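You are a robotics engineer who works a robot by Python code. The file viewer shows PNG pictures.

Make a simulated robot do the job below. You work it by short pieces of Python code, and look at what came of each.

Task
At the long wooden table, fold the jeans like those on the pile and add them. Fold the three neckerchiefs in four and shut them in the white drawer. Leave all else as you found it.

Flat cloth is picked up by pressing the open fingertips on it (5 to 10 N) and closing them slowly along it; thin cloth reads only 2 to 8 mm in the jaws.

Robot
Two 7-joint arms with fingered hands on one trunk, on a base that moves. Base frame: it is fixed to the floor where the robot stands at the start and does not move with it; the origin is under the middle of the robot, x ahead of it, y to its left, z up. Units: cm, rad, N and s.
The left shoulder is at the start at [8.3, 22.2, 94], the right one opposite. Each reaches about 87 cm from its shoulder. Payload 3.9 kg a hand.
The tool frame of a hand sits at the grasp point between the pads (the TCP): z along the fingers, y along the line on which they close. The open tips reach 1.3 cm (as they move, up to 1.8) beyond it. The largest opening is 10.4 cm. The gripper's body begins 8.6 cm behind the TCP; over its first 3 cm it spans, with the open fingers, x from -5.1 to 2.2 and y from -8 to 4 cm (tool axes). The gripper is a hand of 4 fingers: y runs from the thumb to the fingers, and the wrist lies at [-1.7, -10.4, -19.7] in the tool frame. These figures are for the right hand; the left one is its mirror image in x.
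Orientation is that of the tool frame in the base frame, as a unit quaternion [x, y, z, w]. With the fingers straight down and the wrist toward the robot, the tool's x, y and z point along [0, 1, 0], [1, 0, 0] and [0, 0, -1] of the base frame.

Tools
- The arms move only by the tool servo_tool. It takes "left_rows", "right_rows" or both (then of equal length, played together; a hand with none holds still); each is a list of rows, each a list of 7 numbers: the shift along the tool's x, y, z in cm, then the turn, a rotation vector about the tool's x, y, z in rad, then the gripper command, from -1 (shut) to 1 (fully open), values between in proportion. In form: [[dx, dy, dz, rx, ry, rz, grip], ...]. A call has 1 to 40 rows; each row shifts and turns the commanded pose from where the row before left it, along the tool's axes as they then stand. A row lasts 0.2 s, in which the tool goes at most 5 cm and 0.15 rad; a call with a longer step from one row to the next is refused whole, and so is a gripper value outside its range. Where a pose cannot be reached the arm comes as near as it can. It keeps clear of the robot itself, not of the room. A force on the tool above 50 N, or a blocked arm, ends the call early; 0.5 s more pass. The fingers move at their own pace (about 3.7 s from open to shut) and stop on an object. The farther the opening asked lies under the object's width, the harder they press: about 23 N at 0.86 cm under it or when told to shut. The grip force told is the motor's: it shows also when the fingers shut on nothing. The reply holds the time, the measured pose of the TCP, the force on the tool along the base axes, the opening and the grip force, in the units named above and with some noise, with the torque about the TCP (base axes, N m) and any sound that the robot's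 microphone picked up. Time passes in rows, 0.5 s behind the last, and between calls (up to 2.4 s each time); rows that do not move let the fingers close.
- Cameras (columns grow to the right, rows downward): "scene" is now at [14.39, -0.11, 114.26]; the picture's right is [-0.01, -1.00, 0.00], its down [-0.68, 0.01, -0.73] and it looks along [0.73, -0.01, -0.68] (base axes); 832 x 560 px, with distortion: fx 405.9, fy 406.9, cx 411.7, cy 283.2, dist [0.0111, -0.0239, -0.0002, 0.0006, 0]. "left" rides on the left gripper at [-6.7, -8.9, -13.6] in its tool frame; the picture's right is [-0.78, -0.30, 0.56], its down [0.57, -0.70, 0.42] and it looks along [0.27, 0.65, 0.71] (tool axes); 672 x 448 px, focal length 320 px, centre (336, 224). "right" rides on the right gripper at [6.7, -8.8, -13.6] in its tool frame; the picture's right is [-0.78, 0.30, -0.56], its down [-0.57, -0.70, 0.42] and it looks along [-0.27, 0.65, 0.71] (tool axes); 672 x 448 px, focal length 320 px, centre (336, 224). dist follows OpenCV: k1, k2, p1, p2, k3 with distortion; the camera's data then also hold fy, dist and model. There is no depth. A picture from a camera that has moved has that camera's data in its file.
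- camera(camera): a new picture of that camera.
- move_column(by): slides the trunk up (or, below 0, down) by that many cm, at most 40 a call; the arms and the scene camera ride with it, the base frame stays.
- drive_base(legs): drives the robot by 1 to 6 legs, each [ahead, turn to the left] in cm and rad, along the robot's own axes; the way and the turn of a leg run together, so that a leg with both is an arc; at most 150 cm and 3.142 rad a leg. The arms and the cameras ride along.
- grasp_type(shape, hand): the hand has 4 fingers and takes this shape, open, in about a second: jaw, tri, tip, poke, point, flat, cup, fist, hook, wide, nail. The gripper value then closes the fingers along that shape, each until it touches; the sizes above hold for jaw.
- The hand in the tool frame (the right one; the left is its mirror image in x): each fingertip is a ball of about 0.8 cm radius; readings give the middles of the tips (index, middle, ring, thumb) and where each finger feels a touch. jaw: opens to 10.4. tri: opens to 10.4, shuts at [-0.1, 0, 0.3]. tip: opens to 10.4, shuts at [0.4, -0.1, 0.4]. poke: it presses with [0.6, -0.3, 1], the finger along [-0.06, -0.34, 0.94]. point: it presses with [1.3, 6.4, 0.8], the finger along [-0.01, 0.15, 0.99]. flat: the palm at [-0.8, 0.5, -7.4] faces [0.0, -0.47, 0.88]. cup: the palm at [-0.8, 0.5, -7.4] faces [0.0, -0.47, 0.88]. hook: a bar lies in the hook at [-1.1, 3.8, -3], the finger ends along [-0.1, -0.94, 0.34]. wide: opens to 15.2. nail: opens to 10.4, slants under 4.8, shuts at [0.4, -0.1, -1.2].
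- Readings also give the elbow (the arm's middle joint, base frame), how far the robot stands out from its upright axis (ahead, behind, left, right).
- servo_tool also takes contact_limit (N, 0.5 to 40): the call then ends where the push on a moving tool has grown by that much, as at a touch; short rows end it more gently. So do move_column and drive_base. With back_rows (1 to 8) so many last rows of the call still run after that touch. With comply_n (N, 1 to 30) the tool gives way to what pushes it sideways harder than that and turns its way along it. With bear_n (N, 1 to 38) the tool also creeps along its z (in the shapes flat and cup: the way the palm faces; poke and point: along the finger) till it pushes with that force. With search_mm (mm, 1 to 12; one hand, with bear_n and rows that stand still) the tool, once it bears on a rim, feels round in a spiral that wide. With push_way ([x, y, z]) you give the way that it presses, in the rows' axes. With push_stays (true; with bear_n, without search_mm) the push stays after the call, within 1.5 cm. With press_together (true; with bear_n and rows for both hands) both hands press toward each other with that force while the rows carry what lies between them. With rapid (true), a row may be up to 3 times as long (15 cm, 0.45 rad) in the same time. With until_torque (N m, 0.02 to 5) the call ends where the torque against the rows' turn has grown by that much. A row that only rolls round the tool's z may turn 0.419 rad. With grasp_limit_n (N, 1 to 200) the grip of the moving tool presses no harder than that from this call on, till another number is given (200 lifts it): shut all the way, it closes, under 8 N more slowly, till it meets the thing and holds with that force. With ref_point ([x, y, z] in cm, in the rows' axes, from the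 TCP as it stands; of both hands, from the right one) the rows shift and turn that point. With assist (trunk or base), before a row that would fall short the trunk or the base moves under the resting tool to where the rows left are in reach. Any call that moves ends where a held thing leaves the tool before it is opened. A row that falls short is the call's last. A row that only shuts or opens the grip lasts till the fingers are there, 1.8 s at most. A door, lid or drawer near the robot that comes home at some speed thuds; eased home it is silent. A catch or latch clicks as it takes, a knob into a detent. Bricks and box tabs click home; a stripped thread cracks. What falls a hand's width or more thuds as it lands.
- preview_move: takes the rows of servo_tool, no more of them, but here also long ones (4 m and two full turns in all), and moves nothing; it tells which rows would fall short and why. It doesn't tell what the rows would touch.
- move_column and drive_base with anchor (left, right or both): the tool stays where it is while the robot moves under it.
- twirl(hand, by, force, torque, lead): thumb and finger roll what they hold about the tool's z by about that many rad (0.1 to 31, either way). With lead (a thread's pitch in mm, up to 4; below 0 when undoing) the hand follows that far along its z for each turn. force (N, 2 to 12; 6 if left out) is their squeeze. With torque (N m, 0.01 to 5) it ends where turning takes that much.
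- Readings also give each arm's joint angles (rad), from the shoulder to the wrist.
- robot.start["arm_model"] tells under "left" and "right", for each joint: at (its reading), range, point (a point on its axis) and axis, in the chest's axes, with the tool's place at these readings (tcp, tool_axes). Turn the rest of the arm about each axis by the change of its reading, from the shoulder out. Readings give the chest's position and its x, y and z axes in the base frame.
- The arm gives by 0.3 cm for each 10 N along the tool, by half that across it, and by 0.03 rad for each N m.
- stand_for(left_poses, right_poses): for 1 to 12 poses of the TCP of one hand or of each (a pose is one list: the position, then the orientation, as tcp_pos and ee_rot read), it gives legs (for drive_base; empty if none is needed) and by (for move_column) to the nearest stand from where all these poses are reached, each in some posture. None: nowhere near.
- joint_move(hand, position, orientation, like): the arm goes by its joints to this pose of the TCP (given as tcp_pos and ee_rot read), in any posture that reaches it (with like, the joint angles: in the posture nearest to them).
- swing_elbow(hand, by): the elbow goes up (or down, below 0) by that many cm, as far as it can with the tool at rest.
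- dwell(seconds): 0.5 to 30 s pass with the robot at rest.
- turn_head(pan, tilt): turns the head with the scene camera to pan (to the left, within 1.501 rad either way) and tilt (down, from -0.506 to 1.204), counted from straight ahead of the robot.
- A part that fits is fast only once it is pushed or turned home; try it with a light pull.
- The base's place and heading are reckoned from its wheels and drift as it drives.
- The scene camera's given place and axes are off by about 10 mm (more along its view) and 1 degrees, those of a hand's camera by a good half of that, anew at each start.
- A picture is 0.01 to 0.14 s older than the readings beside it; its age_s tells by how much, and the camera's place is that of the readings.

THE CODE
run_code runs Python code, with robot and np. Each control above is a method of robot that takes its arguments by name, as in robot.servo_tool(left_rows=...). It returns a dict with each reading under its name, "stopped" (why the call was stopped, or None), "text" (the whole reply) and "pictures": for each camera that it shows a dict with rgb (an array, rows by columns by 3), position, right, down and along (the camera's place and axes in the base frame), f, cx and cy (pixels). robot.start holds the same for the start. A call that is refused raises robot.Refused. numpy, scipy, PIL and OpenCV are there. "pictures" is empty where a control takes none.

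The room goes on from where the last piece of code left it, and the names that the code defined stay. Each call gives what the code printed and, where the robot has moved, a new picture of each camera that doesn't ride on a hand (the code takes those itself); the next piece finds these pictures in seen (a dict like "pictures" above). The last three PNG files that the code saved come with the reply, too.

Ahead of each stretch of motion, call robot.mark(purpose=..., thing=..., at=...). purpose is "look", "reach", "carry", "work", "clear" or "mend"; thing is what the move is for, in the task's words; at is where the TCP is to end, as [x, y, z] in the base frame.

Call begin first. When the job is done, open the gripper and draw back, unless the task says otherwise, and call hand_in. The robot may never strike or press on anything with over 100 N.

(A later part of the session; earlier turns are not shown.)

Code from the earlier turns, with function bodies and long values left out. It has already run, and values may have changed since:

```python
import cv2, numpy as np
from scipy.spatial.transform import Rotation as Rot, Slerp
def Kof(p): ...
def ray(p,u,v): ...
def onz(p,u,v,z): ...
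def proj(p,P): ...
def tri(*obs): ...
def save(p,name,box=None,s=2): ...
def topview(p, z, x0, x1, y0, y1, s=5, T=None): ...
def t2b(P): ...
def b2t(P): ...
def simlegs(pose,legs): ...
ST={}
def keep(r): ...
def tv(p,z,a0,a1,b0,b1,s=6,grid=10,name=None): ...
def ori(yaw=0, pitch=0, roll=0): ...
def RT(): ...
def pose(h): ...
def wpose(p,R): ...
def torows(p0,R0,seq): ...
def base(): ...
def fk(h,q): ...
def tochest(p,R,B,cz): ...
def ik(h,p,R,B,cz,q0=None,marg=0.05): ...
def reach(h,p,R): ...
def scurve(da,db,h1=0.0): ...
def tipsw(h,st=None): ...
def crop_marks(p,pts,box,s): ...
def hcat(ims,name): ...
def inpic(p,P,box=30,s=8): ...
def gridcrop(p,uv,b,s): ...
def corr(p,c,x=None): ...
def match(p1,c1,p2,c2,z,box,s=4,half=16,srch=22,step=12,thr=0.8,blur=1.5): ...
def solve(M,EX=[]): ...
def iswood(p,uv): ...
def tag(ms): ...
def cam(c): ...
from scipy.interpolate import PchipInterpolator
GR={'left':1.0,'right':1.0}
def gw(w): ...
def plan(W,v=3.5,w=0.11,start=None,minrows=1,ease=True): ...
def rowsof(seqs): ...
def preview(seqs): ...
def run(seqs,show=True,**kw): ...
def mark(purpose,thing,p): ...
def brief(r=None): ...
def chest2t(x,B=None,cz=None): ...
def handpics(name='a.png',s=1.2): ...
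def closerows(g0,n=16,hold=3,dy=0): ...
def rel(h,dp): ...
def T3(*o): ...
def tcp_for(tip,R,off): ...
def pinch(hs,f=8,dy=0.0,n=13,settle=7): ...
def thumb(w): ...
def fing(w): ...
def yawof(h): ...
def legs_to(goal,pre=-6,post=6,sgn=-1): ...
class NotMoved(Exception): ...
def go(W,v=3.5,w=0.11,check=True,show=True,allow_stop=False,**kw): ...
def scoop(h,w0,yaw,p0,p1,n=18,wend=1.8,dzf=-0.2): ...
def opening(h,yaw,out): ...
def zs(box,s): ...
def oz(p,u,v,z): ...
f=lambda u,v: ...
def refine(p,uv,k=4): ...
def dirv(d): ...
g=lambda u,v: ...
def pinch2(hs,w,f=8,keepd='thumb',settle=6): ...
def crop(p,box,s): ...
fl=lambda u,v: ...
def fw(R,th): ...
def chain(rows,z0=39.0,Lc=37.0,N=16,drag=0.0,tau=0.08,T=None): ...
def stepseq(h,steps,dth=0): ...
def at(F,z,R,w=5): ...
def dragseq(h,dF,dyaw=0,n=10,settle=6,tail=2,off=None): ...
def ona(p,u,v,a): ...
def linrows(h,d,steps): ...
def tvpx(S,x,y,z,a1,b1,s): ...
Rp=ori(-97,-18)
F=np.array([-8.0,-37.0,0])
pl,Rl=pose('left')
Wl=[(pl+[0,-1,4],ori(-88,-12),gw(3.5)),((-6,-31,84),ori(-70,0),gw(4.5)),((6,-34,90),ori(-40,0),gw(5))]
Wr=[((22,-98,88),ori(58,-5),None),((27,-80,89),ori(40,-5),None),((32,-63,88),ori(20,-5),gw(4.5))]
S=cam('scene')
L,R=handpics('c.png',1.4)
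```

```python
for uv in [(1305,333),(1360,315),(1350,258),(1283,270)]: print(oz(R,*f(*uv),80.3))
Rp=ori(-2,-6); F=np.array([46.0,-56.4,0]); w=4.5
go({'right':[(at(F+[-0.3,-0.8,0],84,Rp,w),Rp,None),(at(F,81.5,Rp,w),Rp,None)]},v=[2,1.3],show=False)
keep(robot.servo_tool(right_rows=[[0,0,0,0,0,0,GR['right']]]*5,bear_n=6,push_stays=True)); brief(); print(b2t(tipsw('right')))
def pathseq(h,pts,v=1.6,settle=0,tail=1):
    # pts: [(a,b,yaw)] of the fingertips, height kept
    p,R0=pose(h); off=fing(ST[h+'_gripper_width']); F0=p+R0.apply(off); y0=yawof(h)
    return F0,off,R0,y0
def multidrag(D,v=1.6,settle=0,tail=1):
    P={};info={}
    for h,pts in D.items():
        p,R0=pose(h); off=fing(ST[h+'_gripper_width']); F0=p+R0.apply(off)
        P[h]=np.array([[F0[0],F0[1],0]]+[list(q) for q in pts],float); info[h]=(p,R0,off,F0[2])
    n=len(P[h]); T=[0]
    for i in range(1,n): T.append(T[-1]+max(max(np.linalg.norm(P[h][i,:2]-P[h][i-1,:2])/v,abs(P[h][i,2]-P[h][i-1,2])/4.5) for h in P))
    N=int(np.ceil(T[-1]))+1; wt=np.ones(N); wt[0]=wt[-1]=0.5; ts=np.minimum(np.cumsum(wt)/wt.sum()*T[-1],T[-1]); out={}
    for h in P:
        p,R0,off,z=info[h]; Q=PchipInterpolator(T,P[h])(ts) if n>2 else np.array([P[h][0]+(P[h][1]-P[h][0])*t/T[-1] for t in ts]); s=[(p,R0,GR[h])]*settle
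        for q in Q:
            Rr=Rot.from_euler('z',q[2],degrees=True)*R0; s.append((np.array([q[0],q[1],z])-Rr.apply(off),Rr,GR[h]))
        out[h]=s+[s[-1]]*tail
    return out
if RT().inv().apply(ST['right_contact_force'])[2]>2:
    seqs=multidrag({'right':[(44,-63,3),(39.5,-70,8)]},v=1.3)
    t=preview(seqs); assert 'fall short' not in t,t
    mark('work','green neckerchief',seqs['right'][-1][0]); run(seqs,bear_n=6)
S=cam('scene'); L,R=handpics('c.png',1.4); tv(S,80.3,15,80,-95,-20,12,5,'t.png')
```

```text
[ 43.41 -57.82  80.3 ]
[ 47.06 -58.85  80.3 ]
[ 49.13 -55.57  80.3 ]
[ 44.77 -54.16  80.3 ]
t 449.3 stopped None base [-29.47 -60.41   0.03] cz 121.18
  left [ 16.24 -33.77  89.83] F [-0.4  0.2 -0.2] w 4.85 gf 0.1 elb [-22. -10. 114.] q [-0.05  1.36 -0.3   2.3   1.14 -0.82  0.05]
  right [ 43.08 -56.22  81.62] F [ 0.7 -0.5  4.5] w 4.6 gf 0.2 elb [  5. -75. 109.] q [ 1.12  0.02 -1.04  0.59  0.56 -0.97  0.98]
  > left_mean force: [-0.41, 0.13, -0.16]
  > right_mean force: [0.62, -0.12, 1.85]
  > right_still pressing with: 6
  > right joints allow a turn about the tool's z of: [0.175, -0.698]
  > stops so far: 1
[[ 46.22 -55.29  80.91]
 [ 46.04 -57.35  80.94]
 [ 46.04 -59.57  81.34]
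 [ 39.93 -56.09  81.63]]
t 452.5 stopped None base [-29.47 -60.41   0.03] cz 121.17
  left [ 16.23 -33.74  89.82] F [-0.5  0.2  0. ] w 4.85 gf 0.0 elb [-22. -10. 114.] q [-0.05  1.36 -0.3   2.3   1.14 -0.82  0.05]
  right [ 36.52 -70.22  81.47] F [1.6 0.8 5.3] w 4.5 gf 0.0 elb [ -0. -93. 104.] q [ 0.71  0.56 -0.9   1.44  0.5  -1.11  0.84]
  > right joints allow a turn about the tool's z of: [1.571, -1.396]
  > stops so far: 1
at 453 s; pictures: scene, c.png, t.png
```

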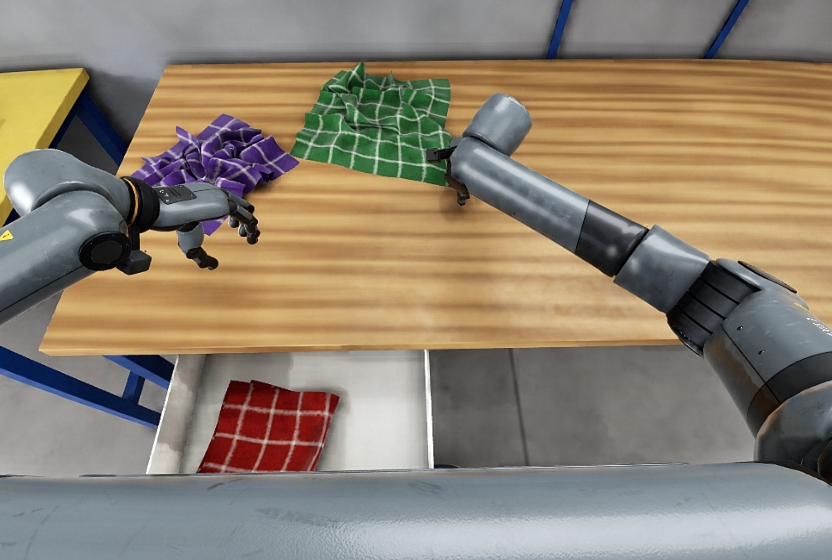

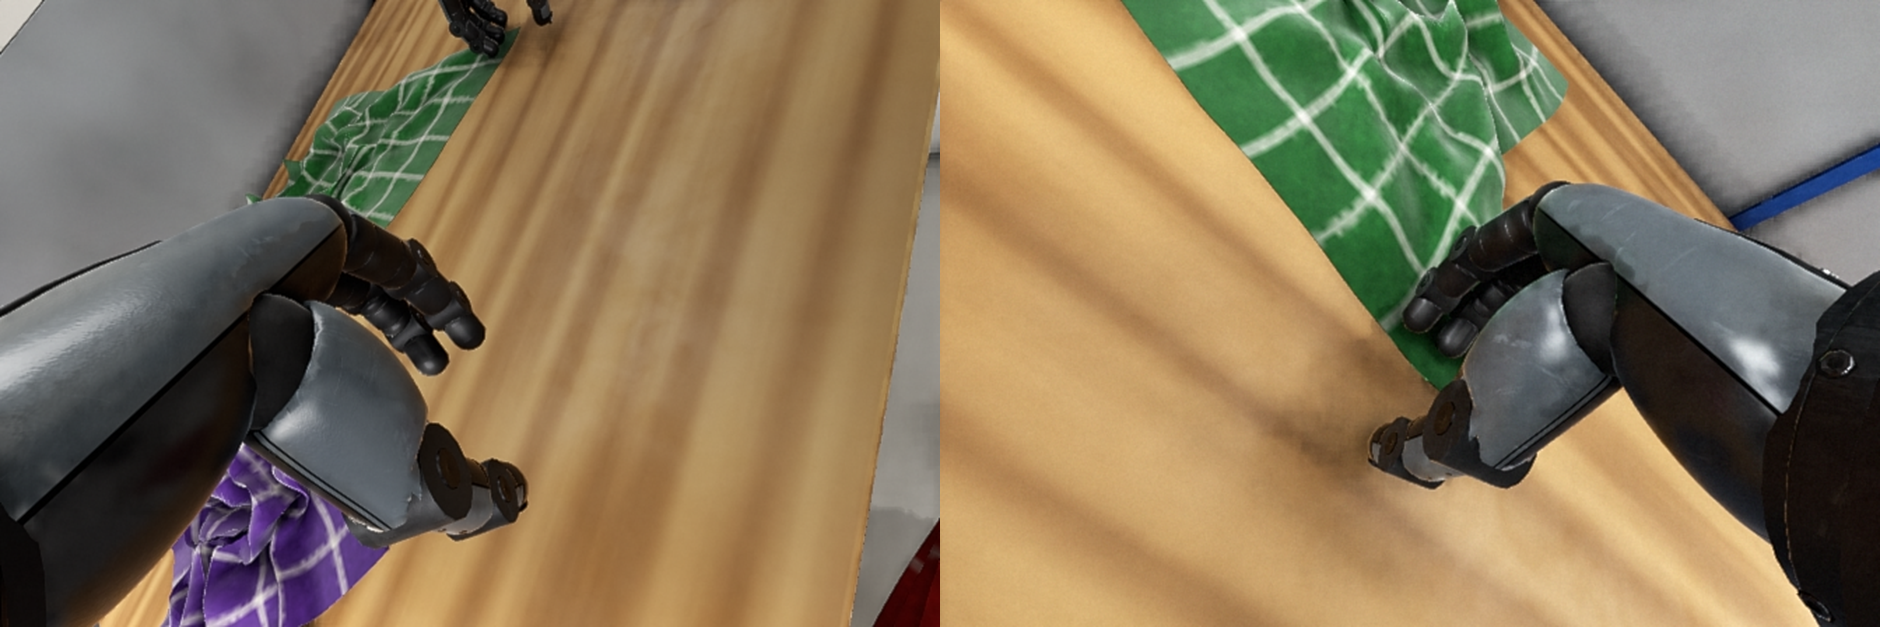

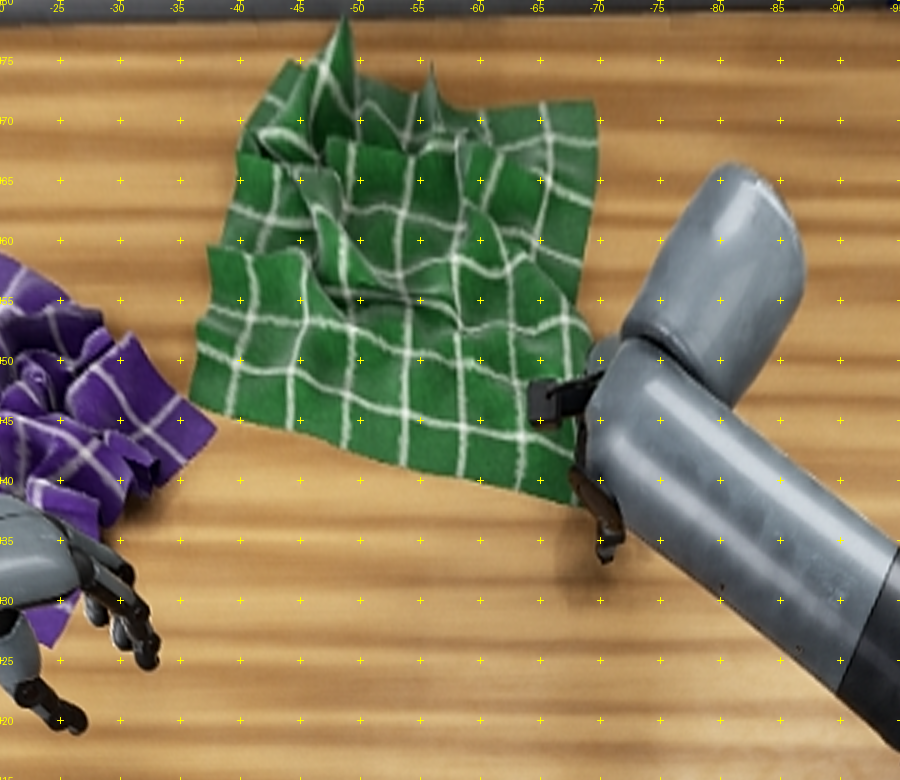

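```python
seqs=multidrag({'right':[(39.5,-80.5,3)]},v=1.4)
t=preview(seqs); assert 'fall short' not in t,t
mark('work','green neckerchief',seqs['right'][-1][0]); run(seqs,bear_n=6,show=False)
mark('reach','green neckerchief',(44,-47,86))
go({'left':[((32,-41,89),ori(-25,0),None),((41,-45,87),ori(-12,-3),gw(4.5))],'right':[(rel('right',[0.3,0,2]),None,None),(rel('right',[2.5,0.5,3.5]),None,None)]},v=3.2)
S=cam('scene'); L,R=handpics('c.png',1.4); tv(S,80.3,15,80,-95,-20,12,5,'t.png')
```

```text
t 457.5 stopped None base [-29.47 -60.41   0.03] cz 121.18
  left [ 41.06 -45.02  86.91] F [-0.1 -0.1  0.7] w 4.38 gf 0.1 elb [  0. -27. 106.] q [ 0.81  0.56 -0.78  1.33  0.65 -1.08  0.52]
  right [ 38.86 -80.58  84.6 ] F [ 0.3 -0.3 -0.3] w 4.45 gf 0.0 elb [ -1. -98. 106.] q [ 0.7   0.74 -0.78  1.44  0.73 -1.06  0.58]
  > left joints allow a turn about the tool's z of: [1.047, -1.571]
  > right joints allow a turn about the tool's z of: [1.745, -1.222]
  > stops so far: 1
at 457 s; pictures: scene, c.png, t.png
```

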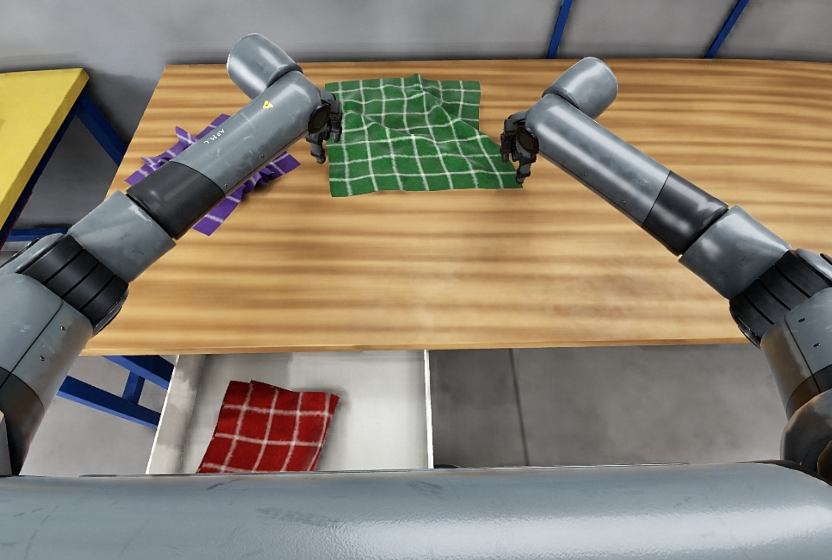

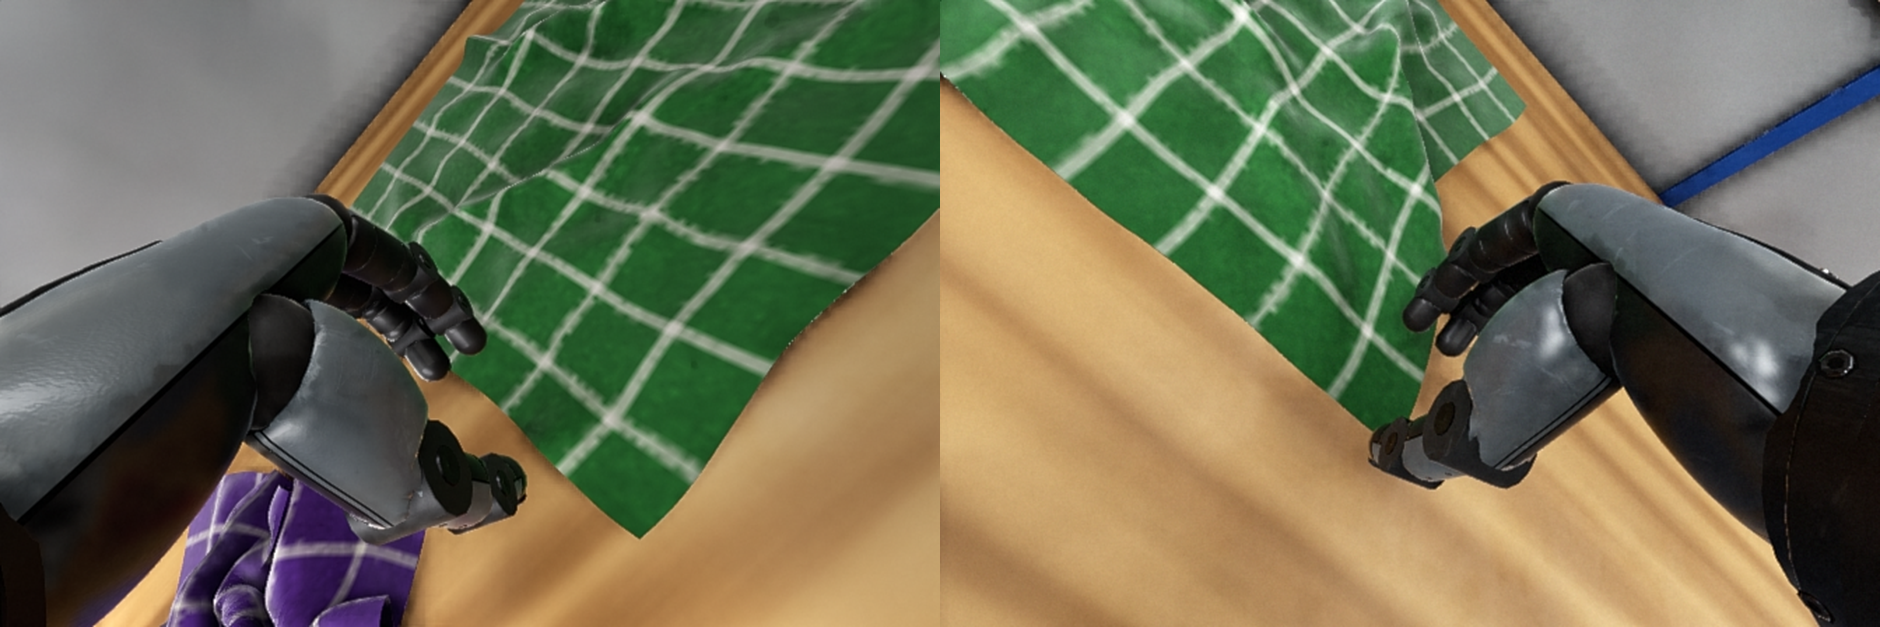

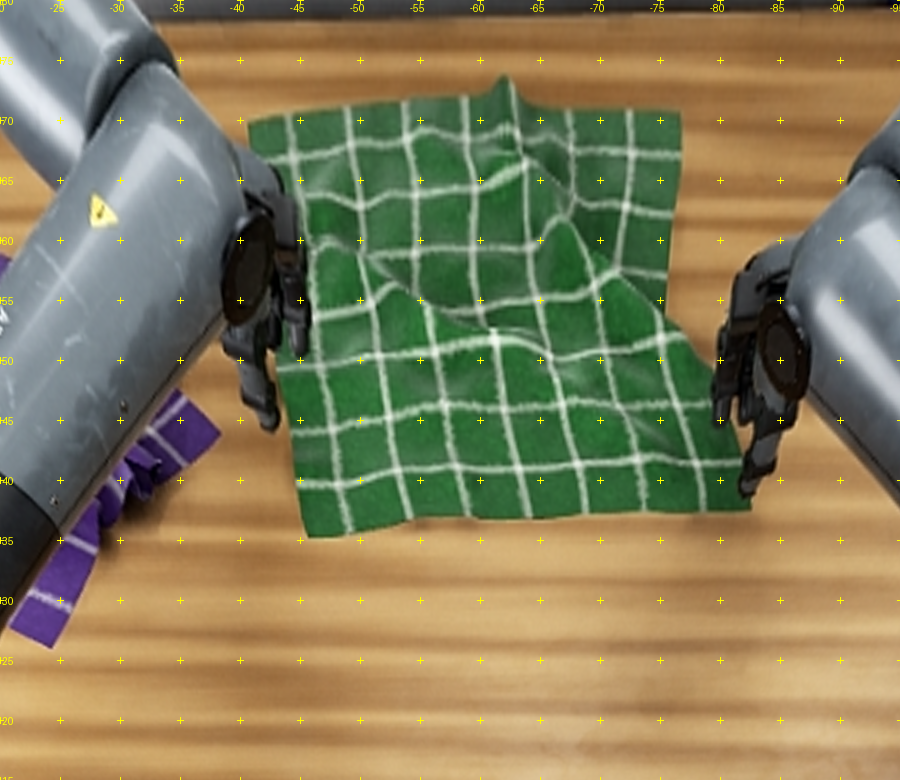

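```python
w=4.45; RL=ori(-6,-5); RR=ori(10,-5); FLp=np.array([40.4,-48.0,0]); FRp=np.array([42.5,-78.8,0])
print(oz(L,*g(640,540),79.9),oz(L,*g(613,418),79.9),oz(R,*f(1368,333),80.2))
go({'left':[(at(FLp+[0.8,0.5,0],83.5,RL,w),RL,None),(at(FLp,81.0,RL,w),RL,None)],'right':[(at(FRp+[0,-0.4,0],83.0,RR,w),RR,None),(at(FRp,81.3,RR,w),RR,None)]},v=[1.8,1.3],show=False)
seqs=multidrag({'left':[(30,-48.6,2),(17.3,-49,4)],'right':[(31,-79.7,-2),(17.8,-80.2,-5)]},v=2.2,settle=5,tail=1)
t=preview(seqs); assert 'fall short' not in t,t
mark('work','green neckerchief',(3.5,-49,81.2)); run(seqs,bear_n=6,push_stays=True)
print(b2t(tipsw('left')),b2t(tipsw('right')))
S=cam('scene'); L,R=handpics('c.png',1.4); tv(S,80.3,0,65,-100,-25,12,5,'t.png')
```

```text
[ 35.45 -45.51  79.9 ] [ 39.81 -48.14  79.9 ] [ 41.46 -78.24  80.2 ]
t 463.3 stopped None base [-29.47 -60.41   0.03] cz 121.18
  left [ 14.49 -48.94  81.35] F [1.2 0.2 5.1] w 4.42 gf 0.1 elb [-17. -21.  98.] q [ 0.14  0.7  -0.88  2.17  0.06 -1.37  1.03]
  right [ 14.85 -80.42  81.36] F [1.4 0.2 4.3] w 4.5 gf 0.1 elb [ -20. -106.  104.] q [-0.03  1.02 -0.68  2.26  0.24 -1.12  0.98]
  > left_still pressing with: 6
  > right_still pressing with: 6
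  > left joints allow a turn about the tool's z of: [4.363, -1.222]
  > right joints allow a turn about the tool's z of: [1.571, -4.189]
  > stops so far: 1
[[ 17.48 -50.06  80.75]
 [ 17.46 -47.97  80.66]
 [ 17.77 -45.86  81.05]
 [ 11.38 -48.79  81.24]] [[ 17.72 -79.17  80.68]
 [ 17.98 -81.25  80.69]
 [ 18.22 -83.38  81.16]
 [ 11.71 -80.73  81.26]]
at 463 s; pictures: scene, c.png, t.png
```

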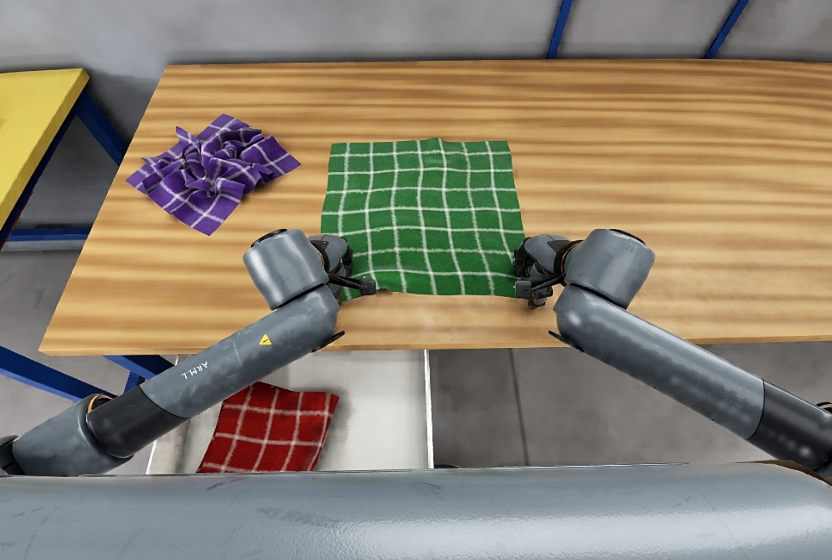

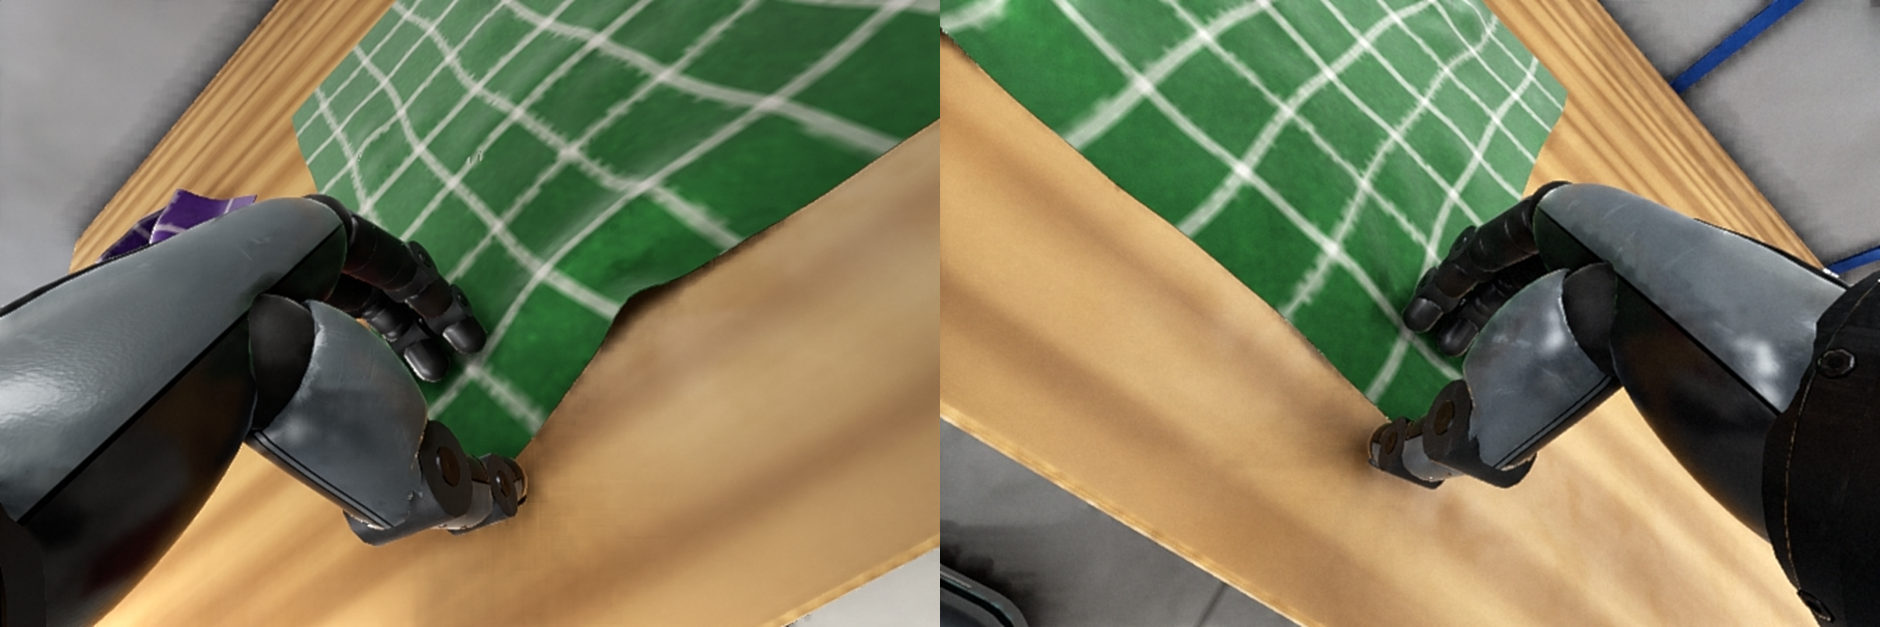

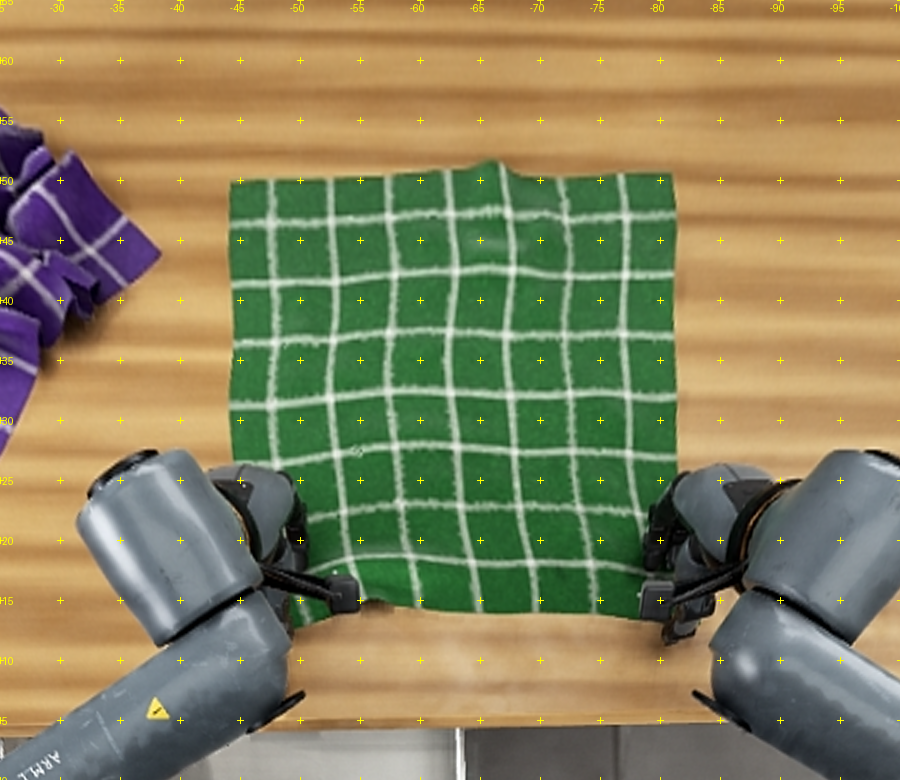

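```python
print(GR)
p=cam('scene'); save(p,'s.png')
L,R=handpics('h.png',1.4)
```

```text
{'left': -0.1346153846153847, 'right': -0.1346153846153847}
at 463 s; pictures: s.png, h.png
```

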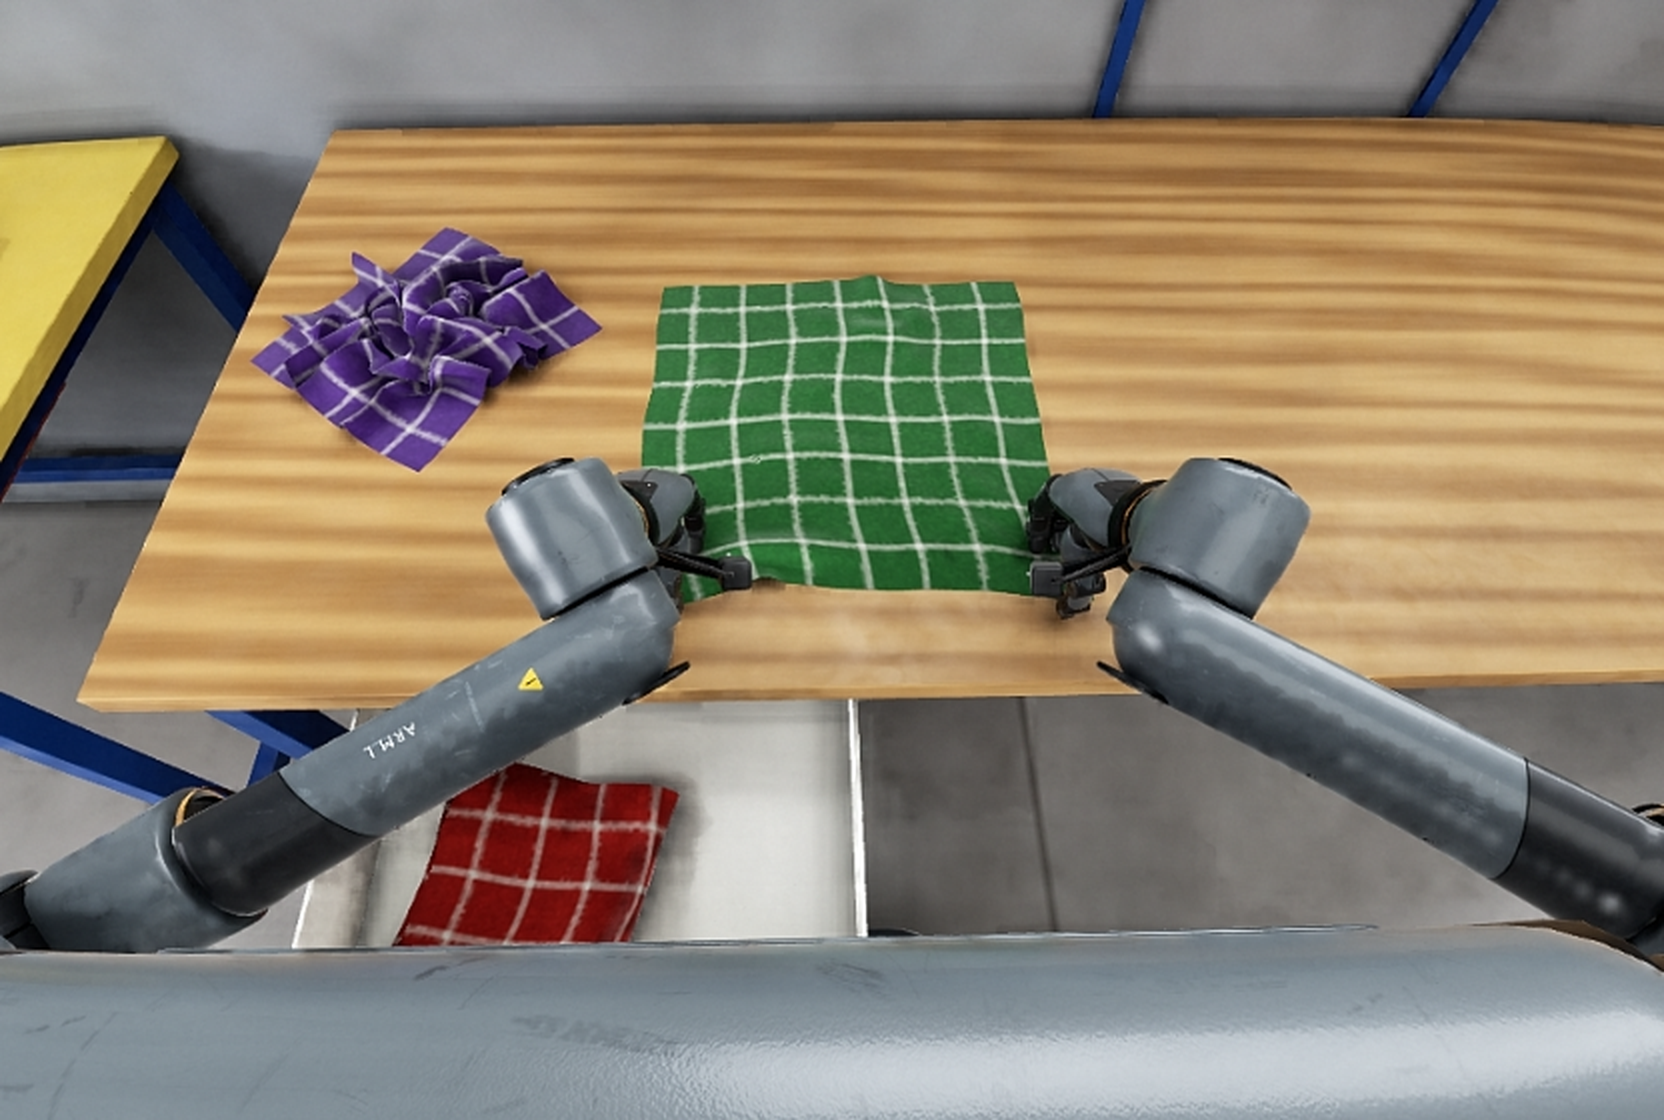

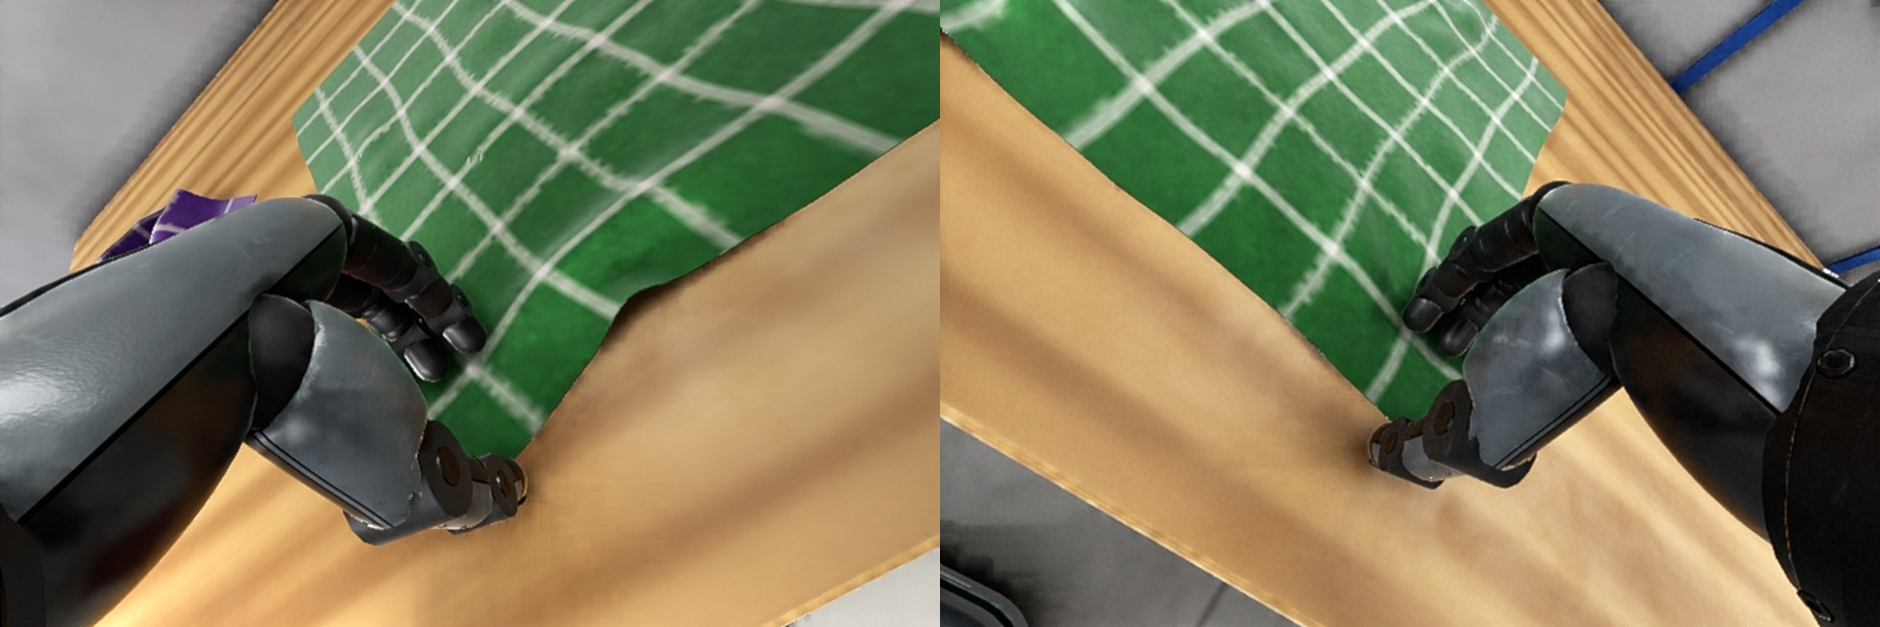

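```python
for h in ['left','right']:
    print(h,pose(h)); print(np.round([b2t(x) for x in tipsw(h)],2))
```

```text
left (array([ 14.49, -48.94,  81.35]), Rotation.from_matrix(array([[ 0.04,  1.  , -0.08],
                            [ 1.  , -0.04, -0.  ],
                            [-0.  , -0.08, -1.  ]])))
[[ 17.48 -50.06  80.75]
 [ 17.46 -47.97  80.66]
 [ 17.77 -45.86  81.05]
 [ 11.38 -48.79  81.24]]
right (array([ 14.85, -80.42,  81.36]), Rotation.from_matrix(array([[-0.09,  0.99, -0.07],
                            [ 1.  ,  0.09, -0.01],
                            [ 0.  , -0.07, -1.  ]])))
[[ 17.72 -79.17  80.68]
 [ 17.98 -81.25  80.69]
 [ 18.22 -83.38  81.16]
 [ 11.71 -80.73  81.26]]
at 463 s; pictures: none, as the robot has not moved
```

```python
mark('work','green neckerchief',[5.5,-48.9,81.3])
r=keep(robot.drive_base(legs=[[-9,0]],contact_limit=15)); brief(); print(r['text'][:1500])
for h in ['left','right']:
    print(h); print(np.round([b2t(x) for x in tipsw(h)],2))
L,R=handpics('h.png',1.4)
p=cam('scene'); tv(p,80,-10,50,-95,-30,12,5,'t.png')
```

```text
t 465.6 stopped None base [-38.69 -60.53   0.02] cz 121.18
  left [  5.61 -49.16  81.35] F [0.8 0.3 4.7] w 4.45 gf 0.0 elb [-26. -21.  98.] q [ 0.14  0.7  -0.88  2.17  0.06 -1.37  1.03]
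  right [  5.97 -80.65  81.3 ] F [ 1.  -0.3  3.6] w 4.55 gf 0.1 elb [ -29. -106.  104.] q [-0.03  1.02 -0.68  2.26  0.24 -1.12  0.98]
  > stops so far: 1
time: 465.6
left_tcp_pos: [71.78, -10.05, 81.35]
left_ee_rot: [0.561, 0.827, -0.034, -0.021]
left_contact_force: [0.6, 0.6, 4.7]
left_torque: [-0.01, -0.25, -0.01]
left_gripper_width: 4.45
left_finger_force: 0.0
left_shape: jaw
left_fingertips: [[-1.0, 3.06, 0.36], [1.09, 2.97, 0.45], [3.21, 3.17, 0.04], [0.04, -3.1, 0.36]]
left_joint angles: [0.145, 0.696, -0.878, 2.175, 0.065, -1.367, 1.033]
left_elbow: [31.48, 2.6, 98.09]
right_tcp_pos: [84.86, -38.7, 81.3]
right_ee_rot: [0.507, 0.861, -0.032, -0.019]
right_contact_force: [1.0, 0.1, 3.6]
right_torque: [0.06, -0.06, 0.03]
right_gripper_width: 4.55
right_finger_force: 0.1
right_shape: jaw
right_fingertips: [[0.98, 3.02, 0.46], [-1.07, 3.01, 0.31], [-3.25, 3.09, -0.03], [-0.02, -3.14, 0.33]]
right_joint angles: [-0.026, 1.019, -0.679, 2.262, 0.241, -1.122, 0.981]
right_elbow: [63.6, -76.11, 104.4]
trunk travel left (down, up): [-66.5, 27.5]
robot x, y, heading: [35.88, -38.38, 0.44]
stands out: [51.0, 24.0, 47.0, 54.0]
chest position: [36.07, -38.28, 121.18]
chest axes: [[0.9047, 0.4261, 0.001], [-0.4261, 0.9047, 0.0], [-0.0009, -0.0004, 1.0]]
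head pan, tilt: [-0.002, 1.049]
stops so far: 1
left
[[  8.59 -50.27  80.75]
 [  8.57 -48.18  80.66]
 [  8.88 -46.07  81.05]
 [  2.49 -49.    81.24]]
right
[[  8.85 -79.4   80.62]
 [  9.03 -81.45  80.77]
 [  9.33 -83.61  81.1 ]
 [  2.83 -80.95  81.2 ]]
at 466 s; pictures: scene, h.png, t.png
```

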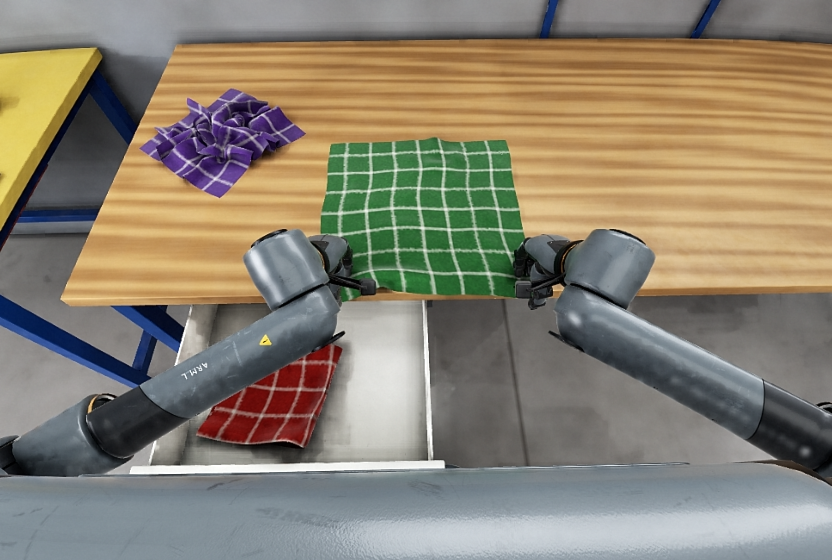

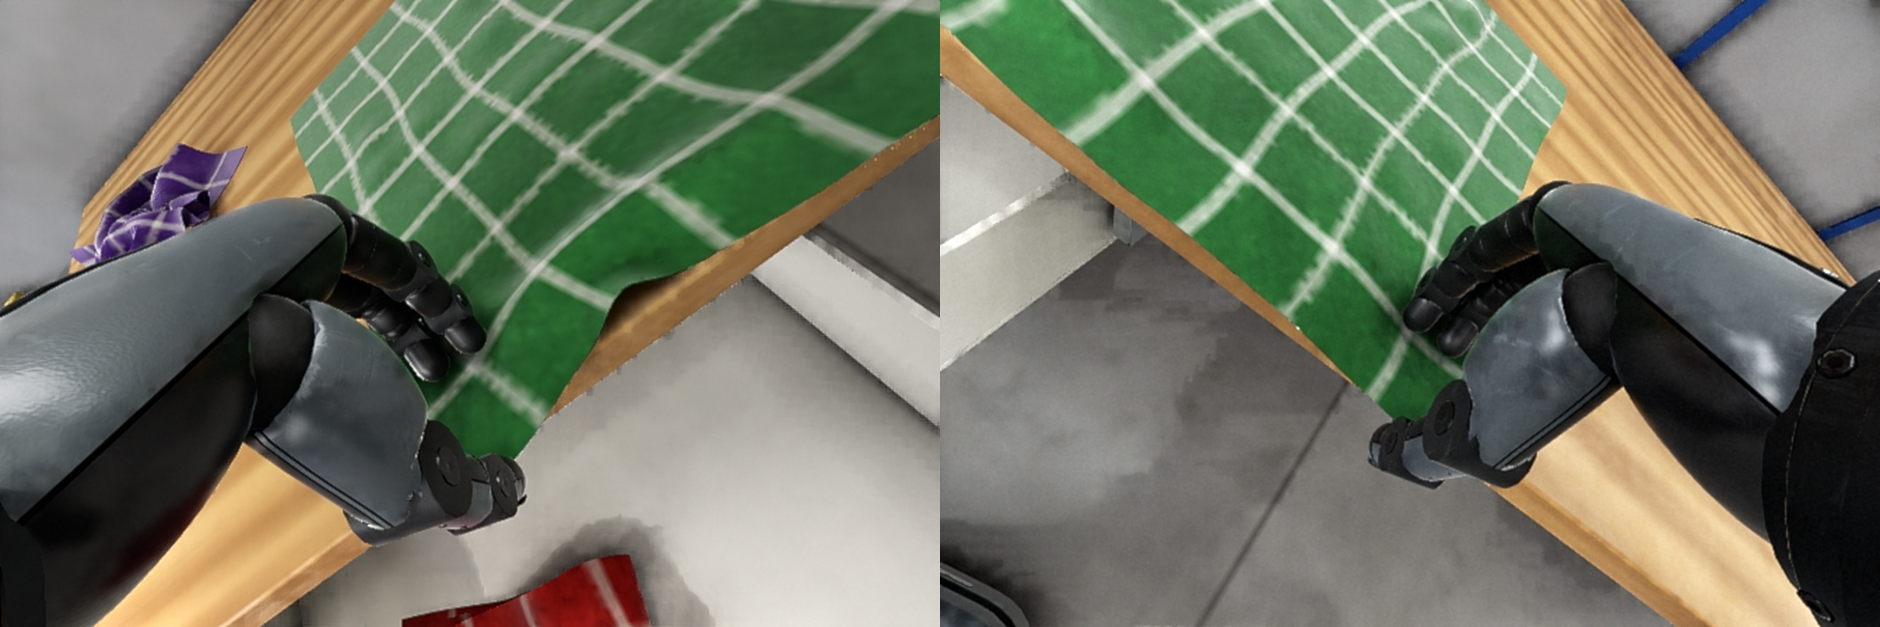

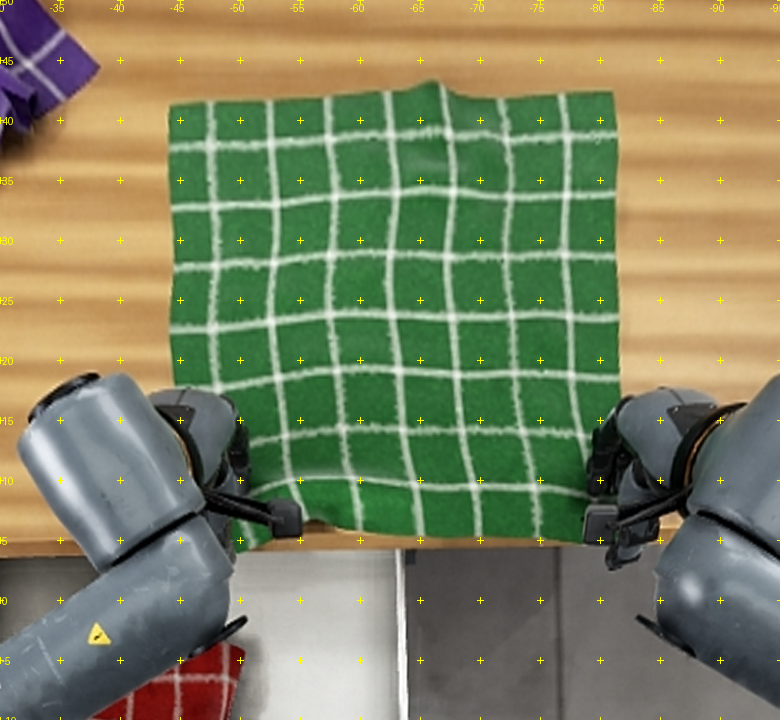

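```python
from PIL import Image, ImageDraw
ims=[]
for h,p in (('left',L),('right',R)):
    im=Image.fromarray(p['rgb']).resize((1344,896),Image.LANCZOS); d=ImageDraw.Draw(im)
    for t in tipsw(h):
        u,v=np.array(proj(p,t)).ravel()[:2]; d.ellipse([2*u-3,2*v-3,2*u+3,2*v+3],fill=(255,0,0))
    for a in (4,5,6,7):
        for b in np.arange(-40,-90,-2.):
            u,v=np.array(proj(p,t2b(np.array([a,b,80.0])))).ravel()[:2]; d.ellipse([2*u-1.5,2*v-1.5,2*u+1.5,2*v+1.5],fill=[(0,0,255),(255,255,0),(255,0,255),(0,255,255)][a-4])
    im.save(h+'.png')
```

```text
at 466 s; pictures: left.png, right.png
```

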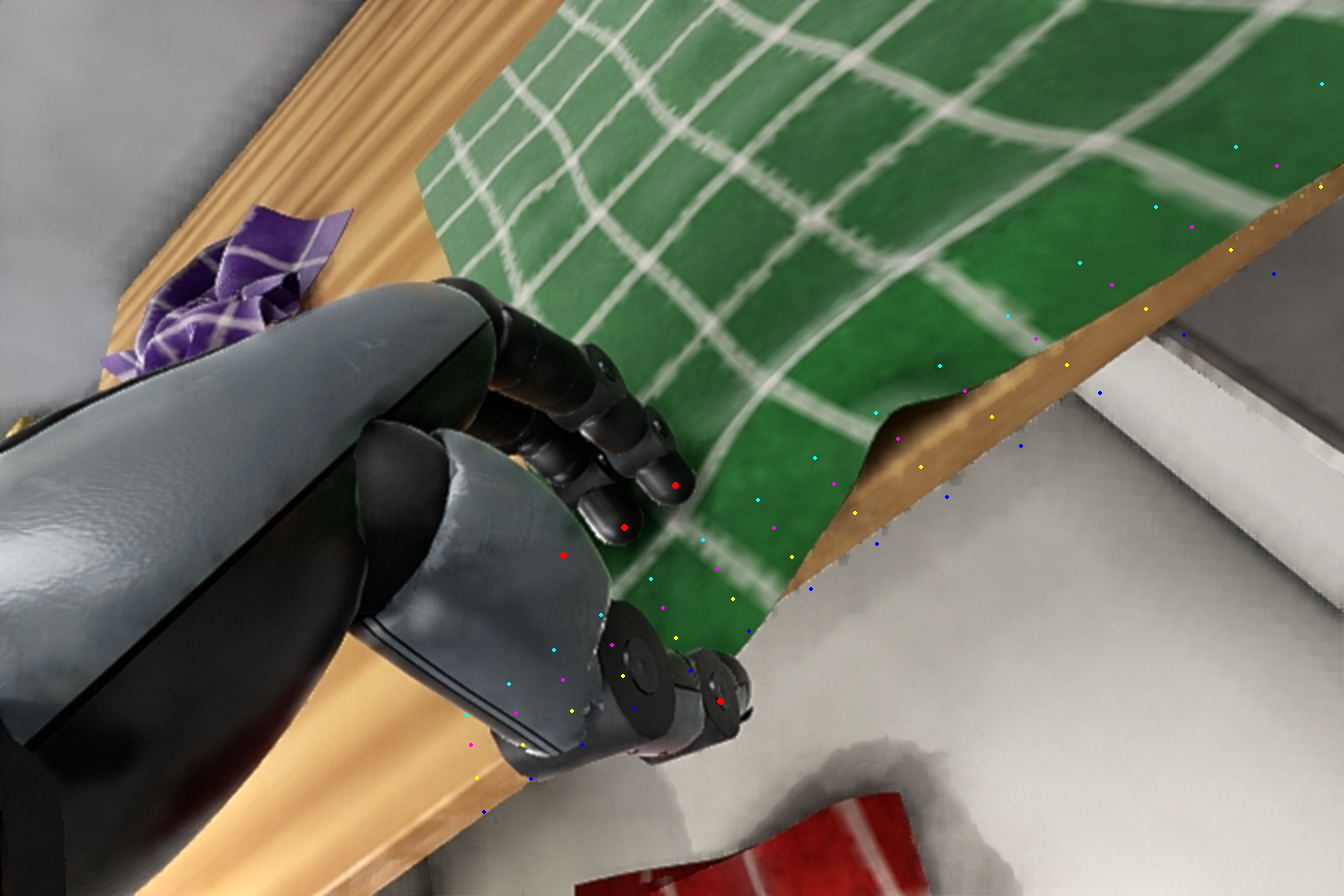

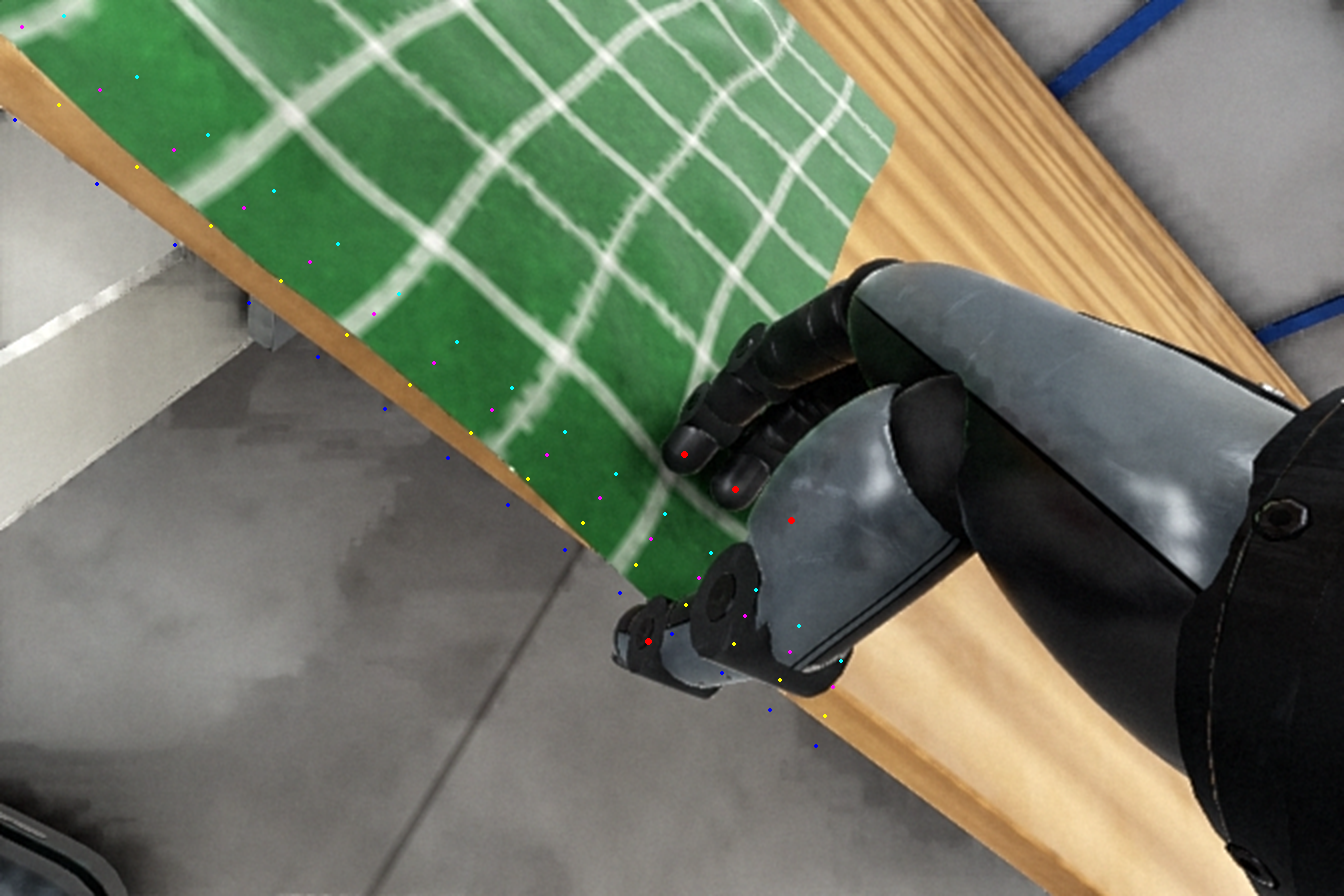

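```python
def fpath(h,pts,n):
    """fingertip-centred path: pts = list of (F(3), R, w); n rows per leg"""
    p,R0=pose(h); w0=(GR[h]+1)*5.2; F0=p+R0.apply(fing(w0)); s=[]
    for (F1,R1,w1),k in zip(pts,np.broadcast_to(n,(len(pts),))):
        F1=np.array([F0[i] if F1[i] is None else F1[i] for i in range(3)],float); R1=R0 if R1 is None else R1; w1=w0 if w1 is None else w1
        sl=Slerp([0,1],Rot.concatenate([R0,R1]))
        for i in range(1,k+1):
            t=i/k; Rr=sl(t); w=w0+(w1-w0)*t
            s.append((F0+(F1-F0)*t-Rr.apply(fing(w)),Rr,gw(w)))
        F0,R0,w0=F1,R1,w1
    return s
S={'left':fpath('left',[((6.3,-48.0,None),ori(0,-3),6.0)],6),'right':fpath('right',[((6.85,-80.5,None),ori(0,-3),6.0)],6)}
for h in S: S[h]+= [S[h][-1]]
print(preview(S))
mark('work','green neckerchief',S['left'][-1][0])
r=run(S,bear_n=6,push_stays=True)
for h in ['left','right']:
    print(h); print(np.round([b2t(x) for x in tipsw(h)],2))
L,R=handpics('h.png',1.4)
p=cam('scene'); tv(p,80,-10,50,-95,-30,12,5,'t.png')
```

```text
every row is in reach
t 467.5 stopped None base [-38.67 -60.53   0.02] cz 121.18
  left [  2.74 -48.1   81.29] F [ 1.3 -2.9  4.6] w 6.12 gf 0.0 elb [-29. -20.  98.] q [ 0.04  0.74 -0.89  2.26 -0.06 -1.35  1.09]
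  right [  3.29 -80.45  81.24] F [1.9 1.9 5.7] w 6.05 gf 0.0 elb [ -32. -106.  104.] q [-0.14  1.   -0.68  2.33  0.07 -1.15  1.09]
  > left_still pressing with: 6
  > right_still pressing with: 6
  > left joints allow a turn about the tool's z of: [4.538, -1.222]
  > right joints allow a turn about the tool's z of: [1.571, -4.363]
  > stops so far: 1
left
[[  6.43 -49.11  80.73]
 [  6.57 -46.97  80.66]
 [  6.55 -44.86  81.17]
 [ -1.19 -48.03  81.15]]
right
[[  6.96 -79.37  80.69]
 [  7.22 -81.54  80.65]
 [  7.1  -83.74  81.08]
 [ -0.6  -80.51  81.07]]
at 468 s; pictures: scene, h.png, t.png
```

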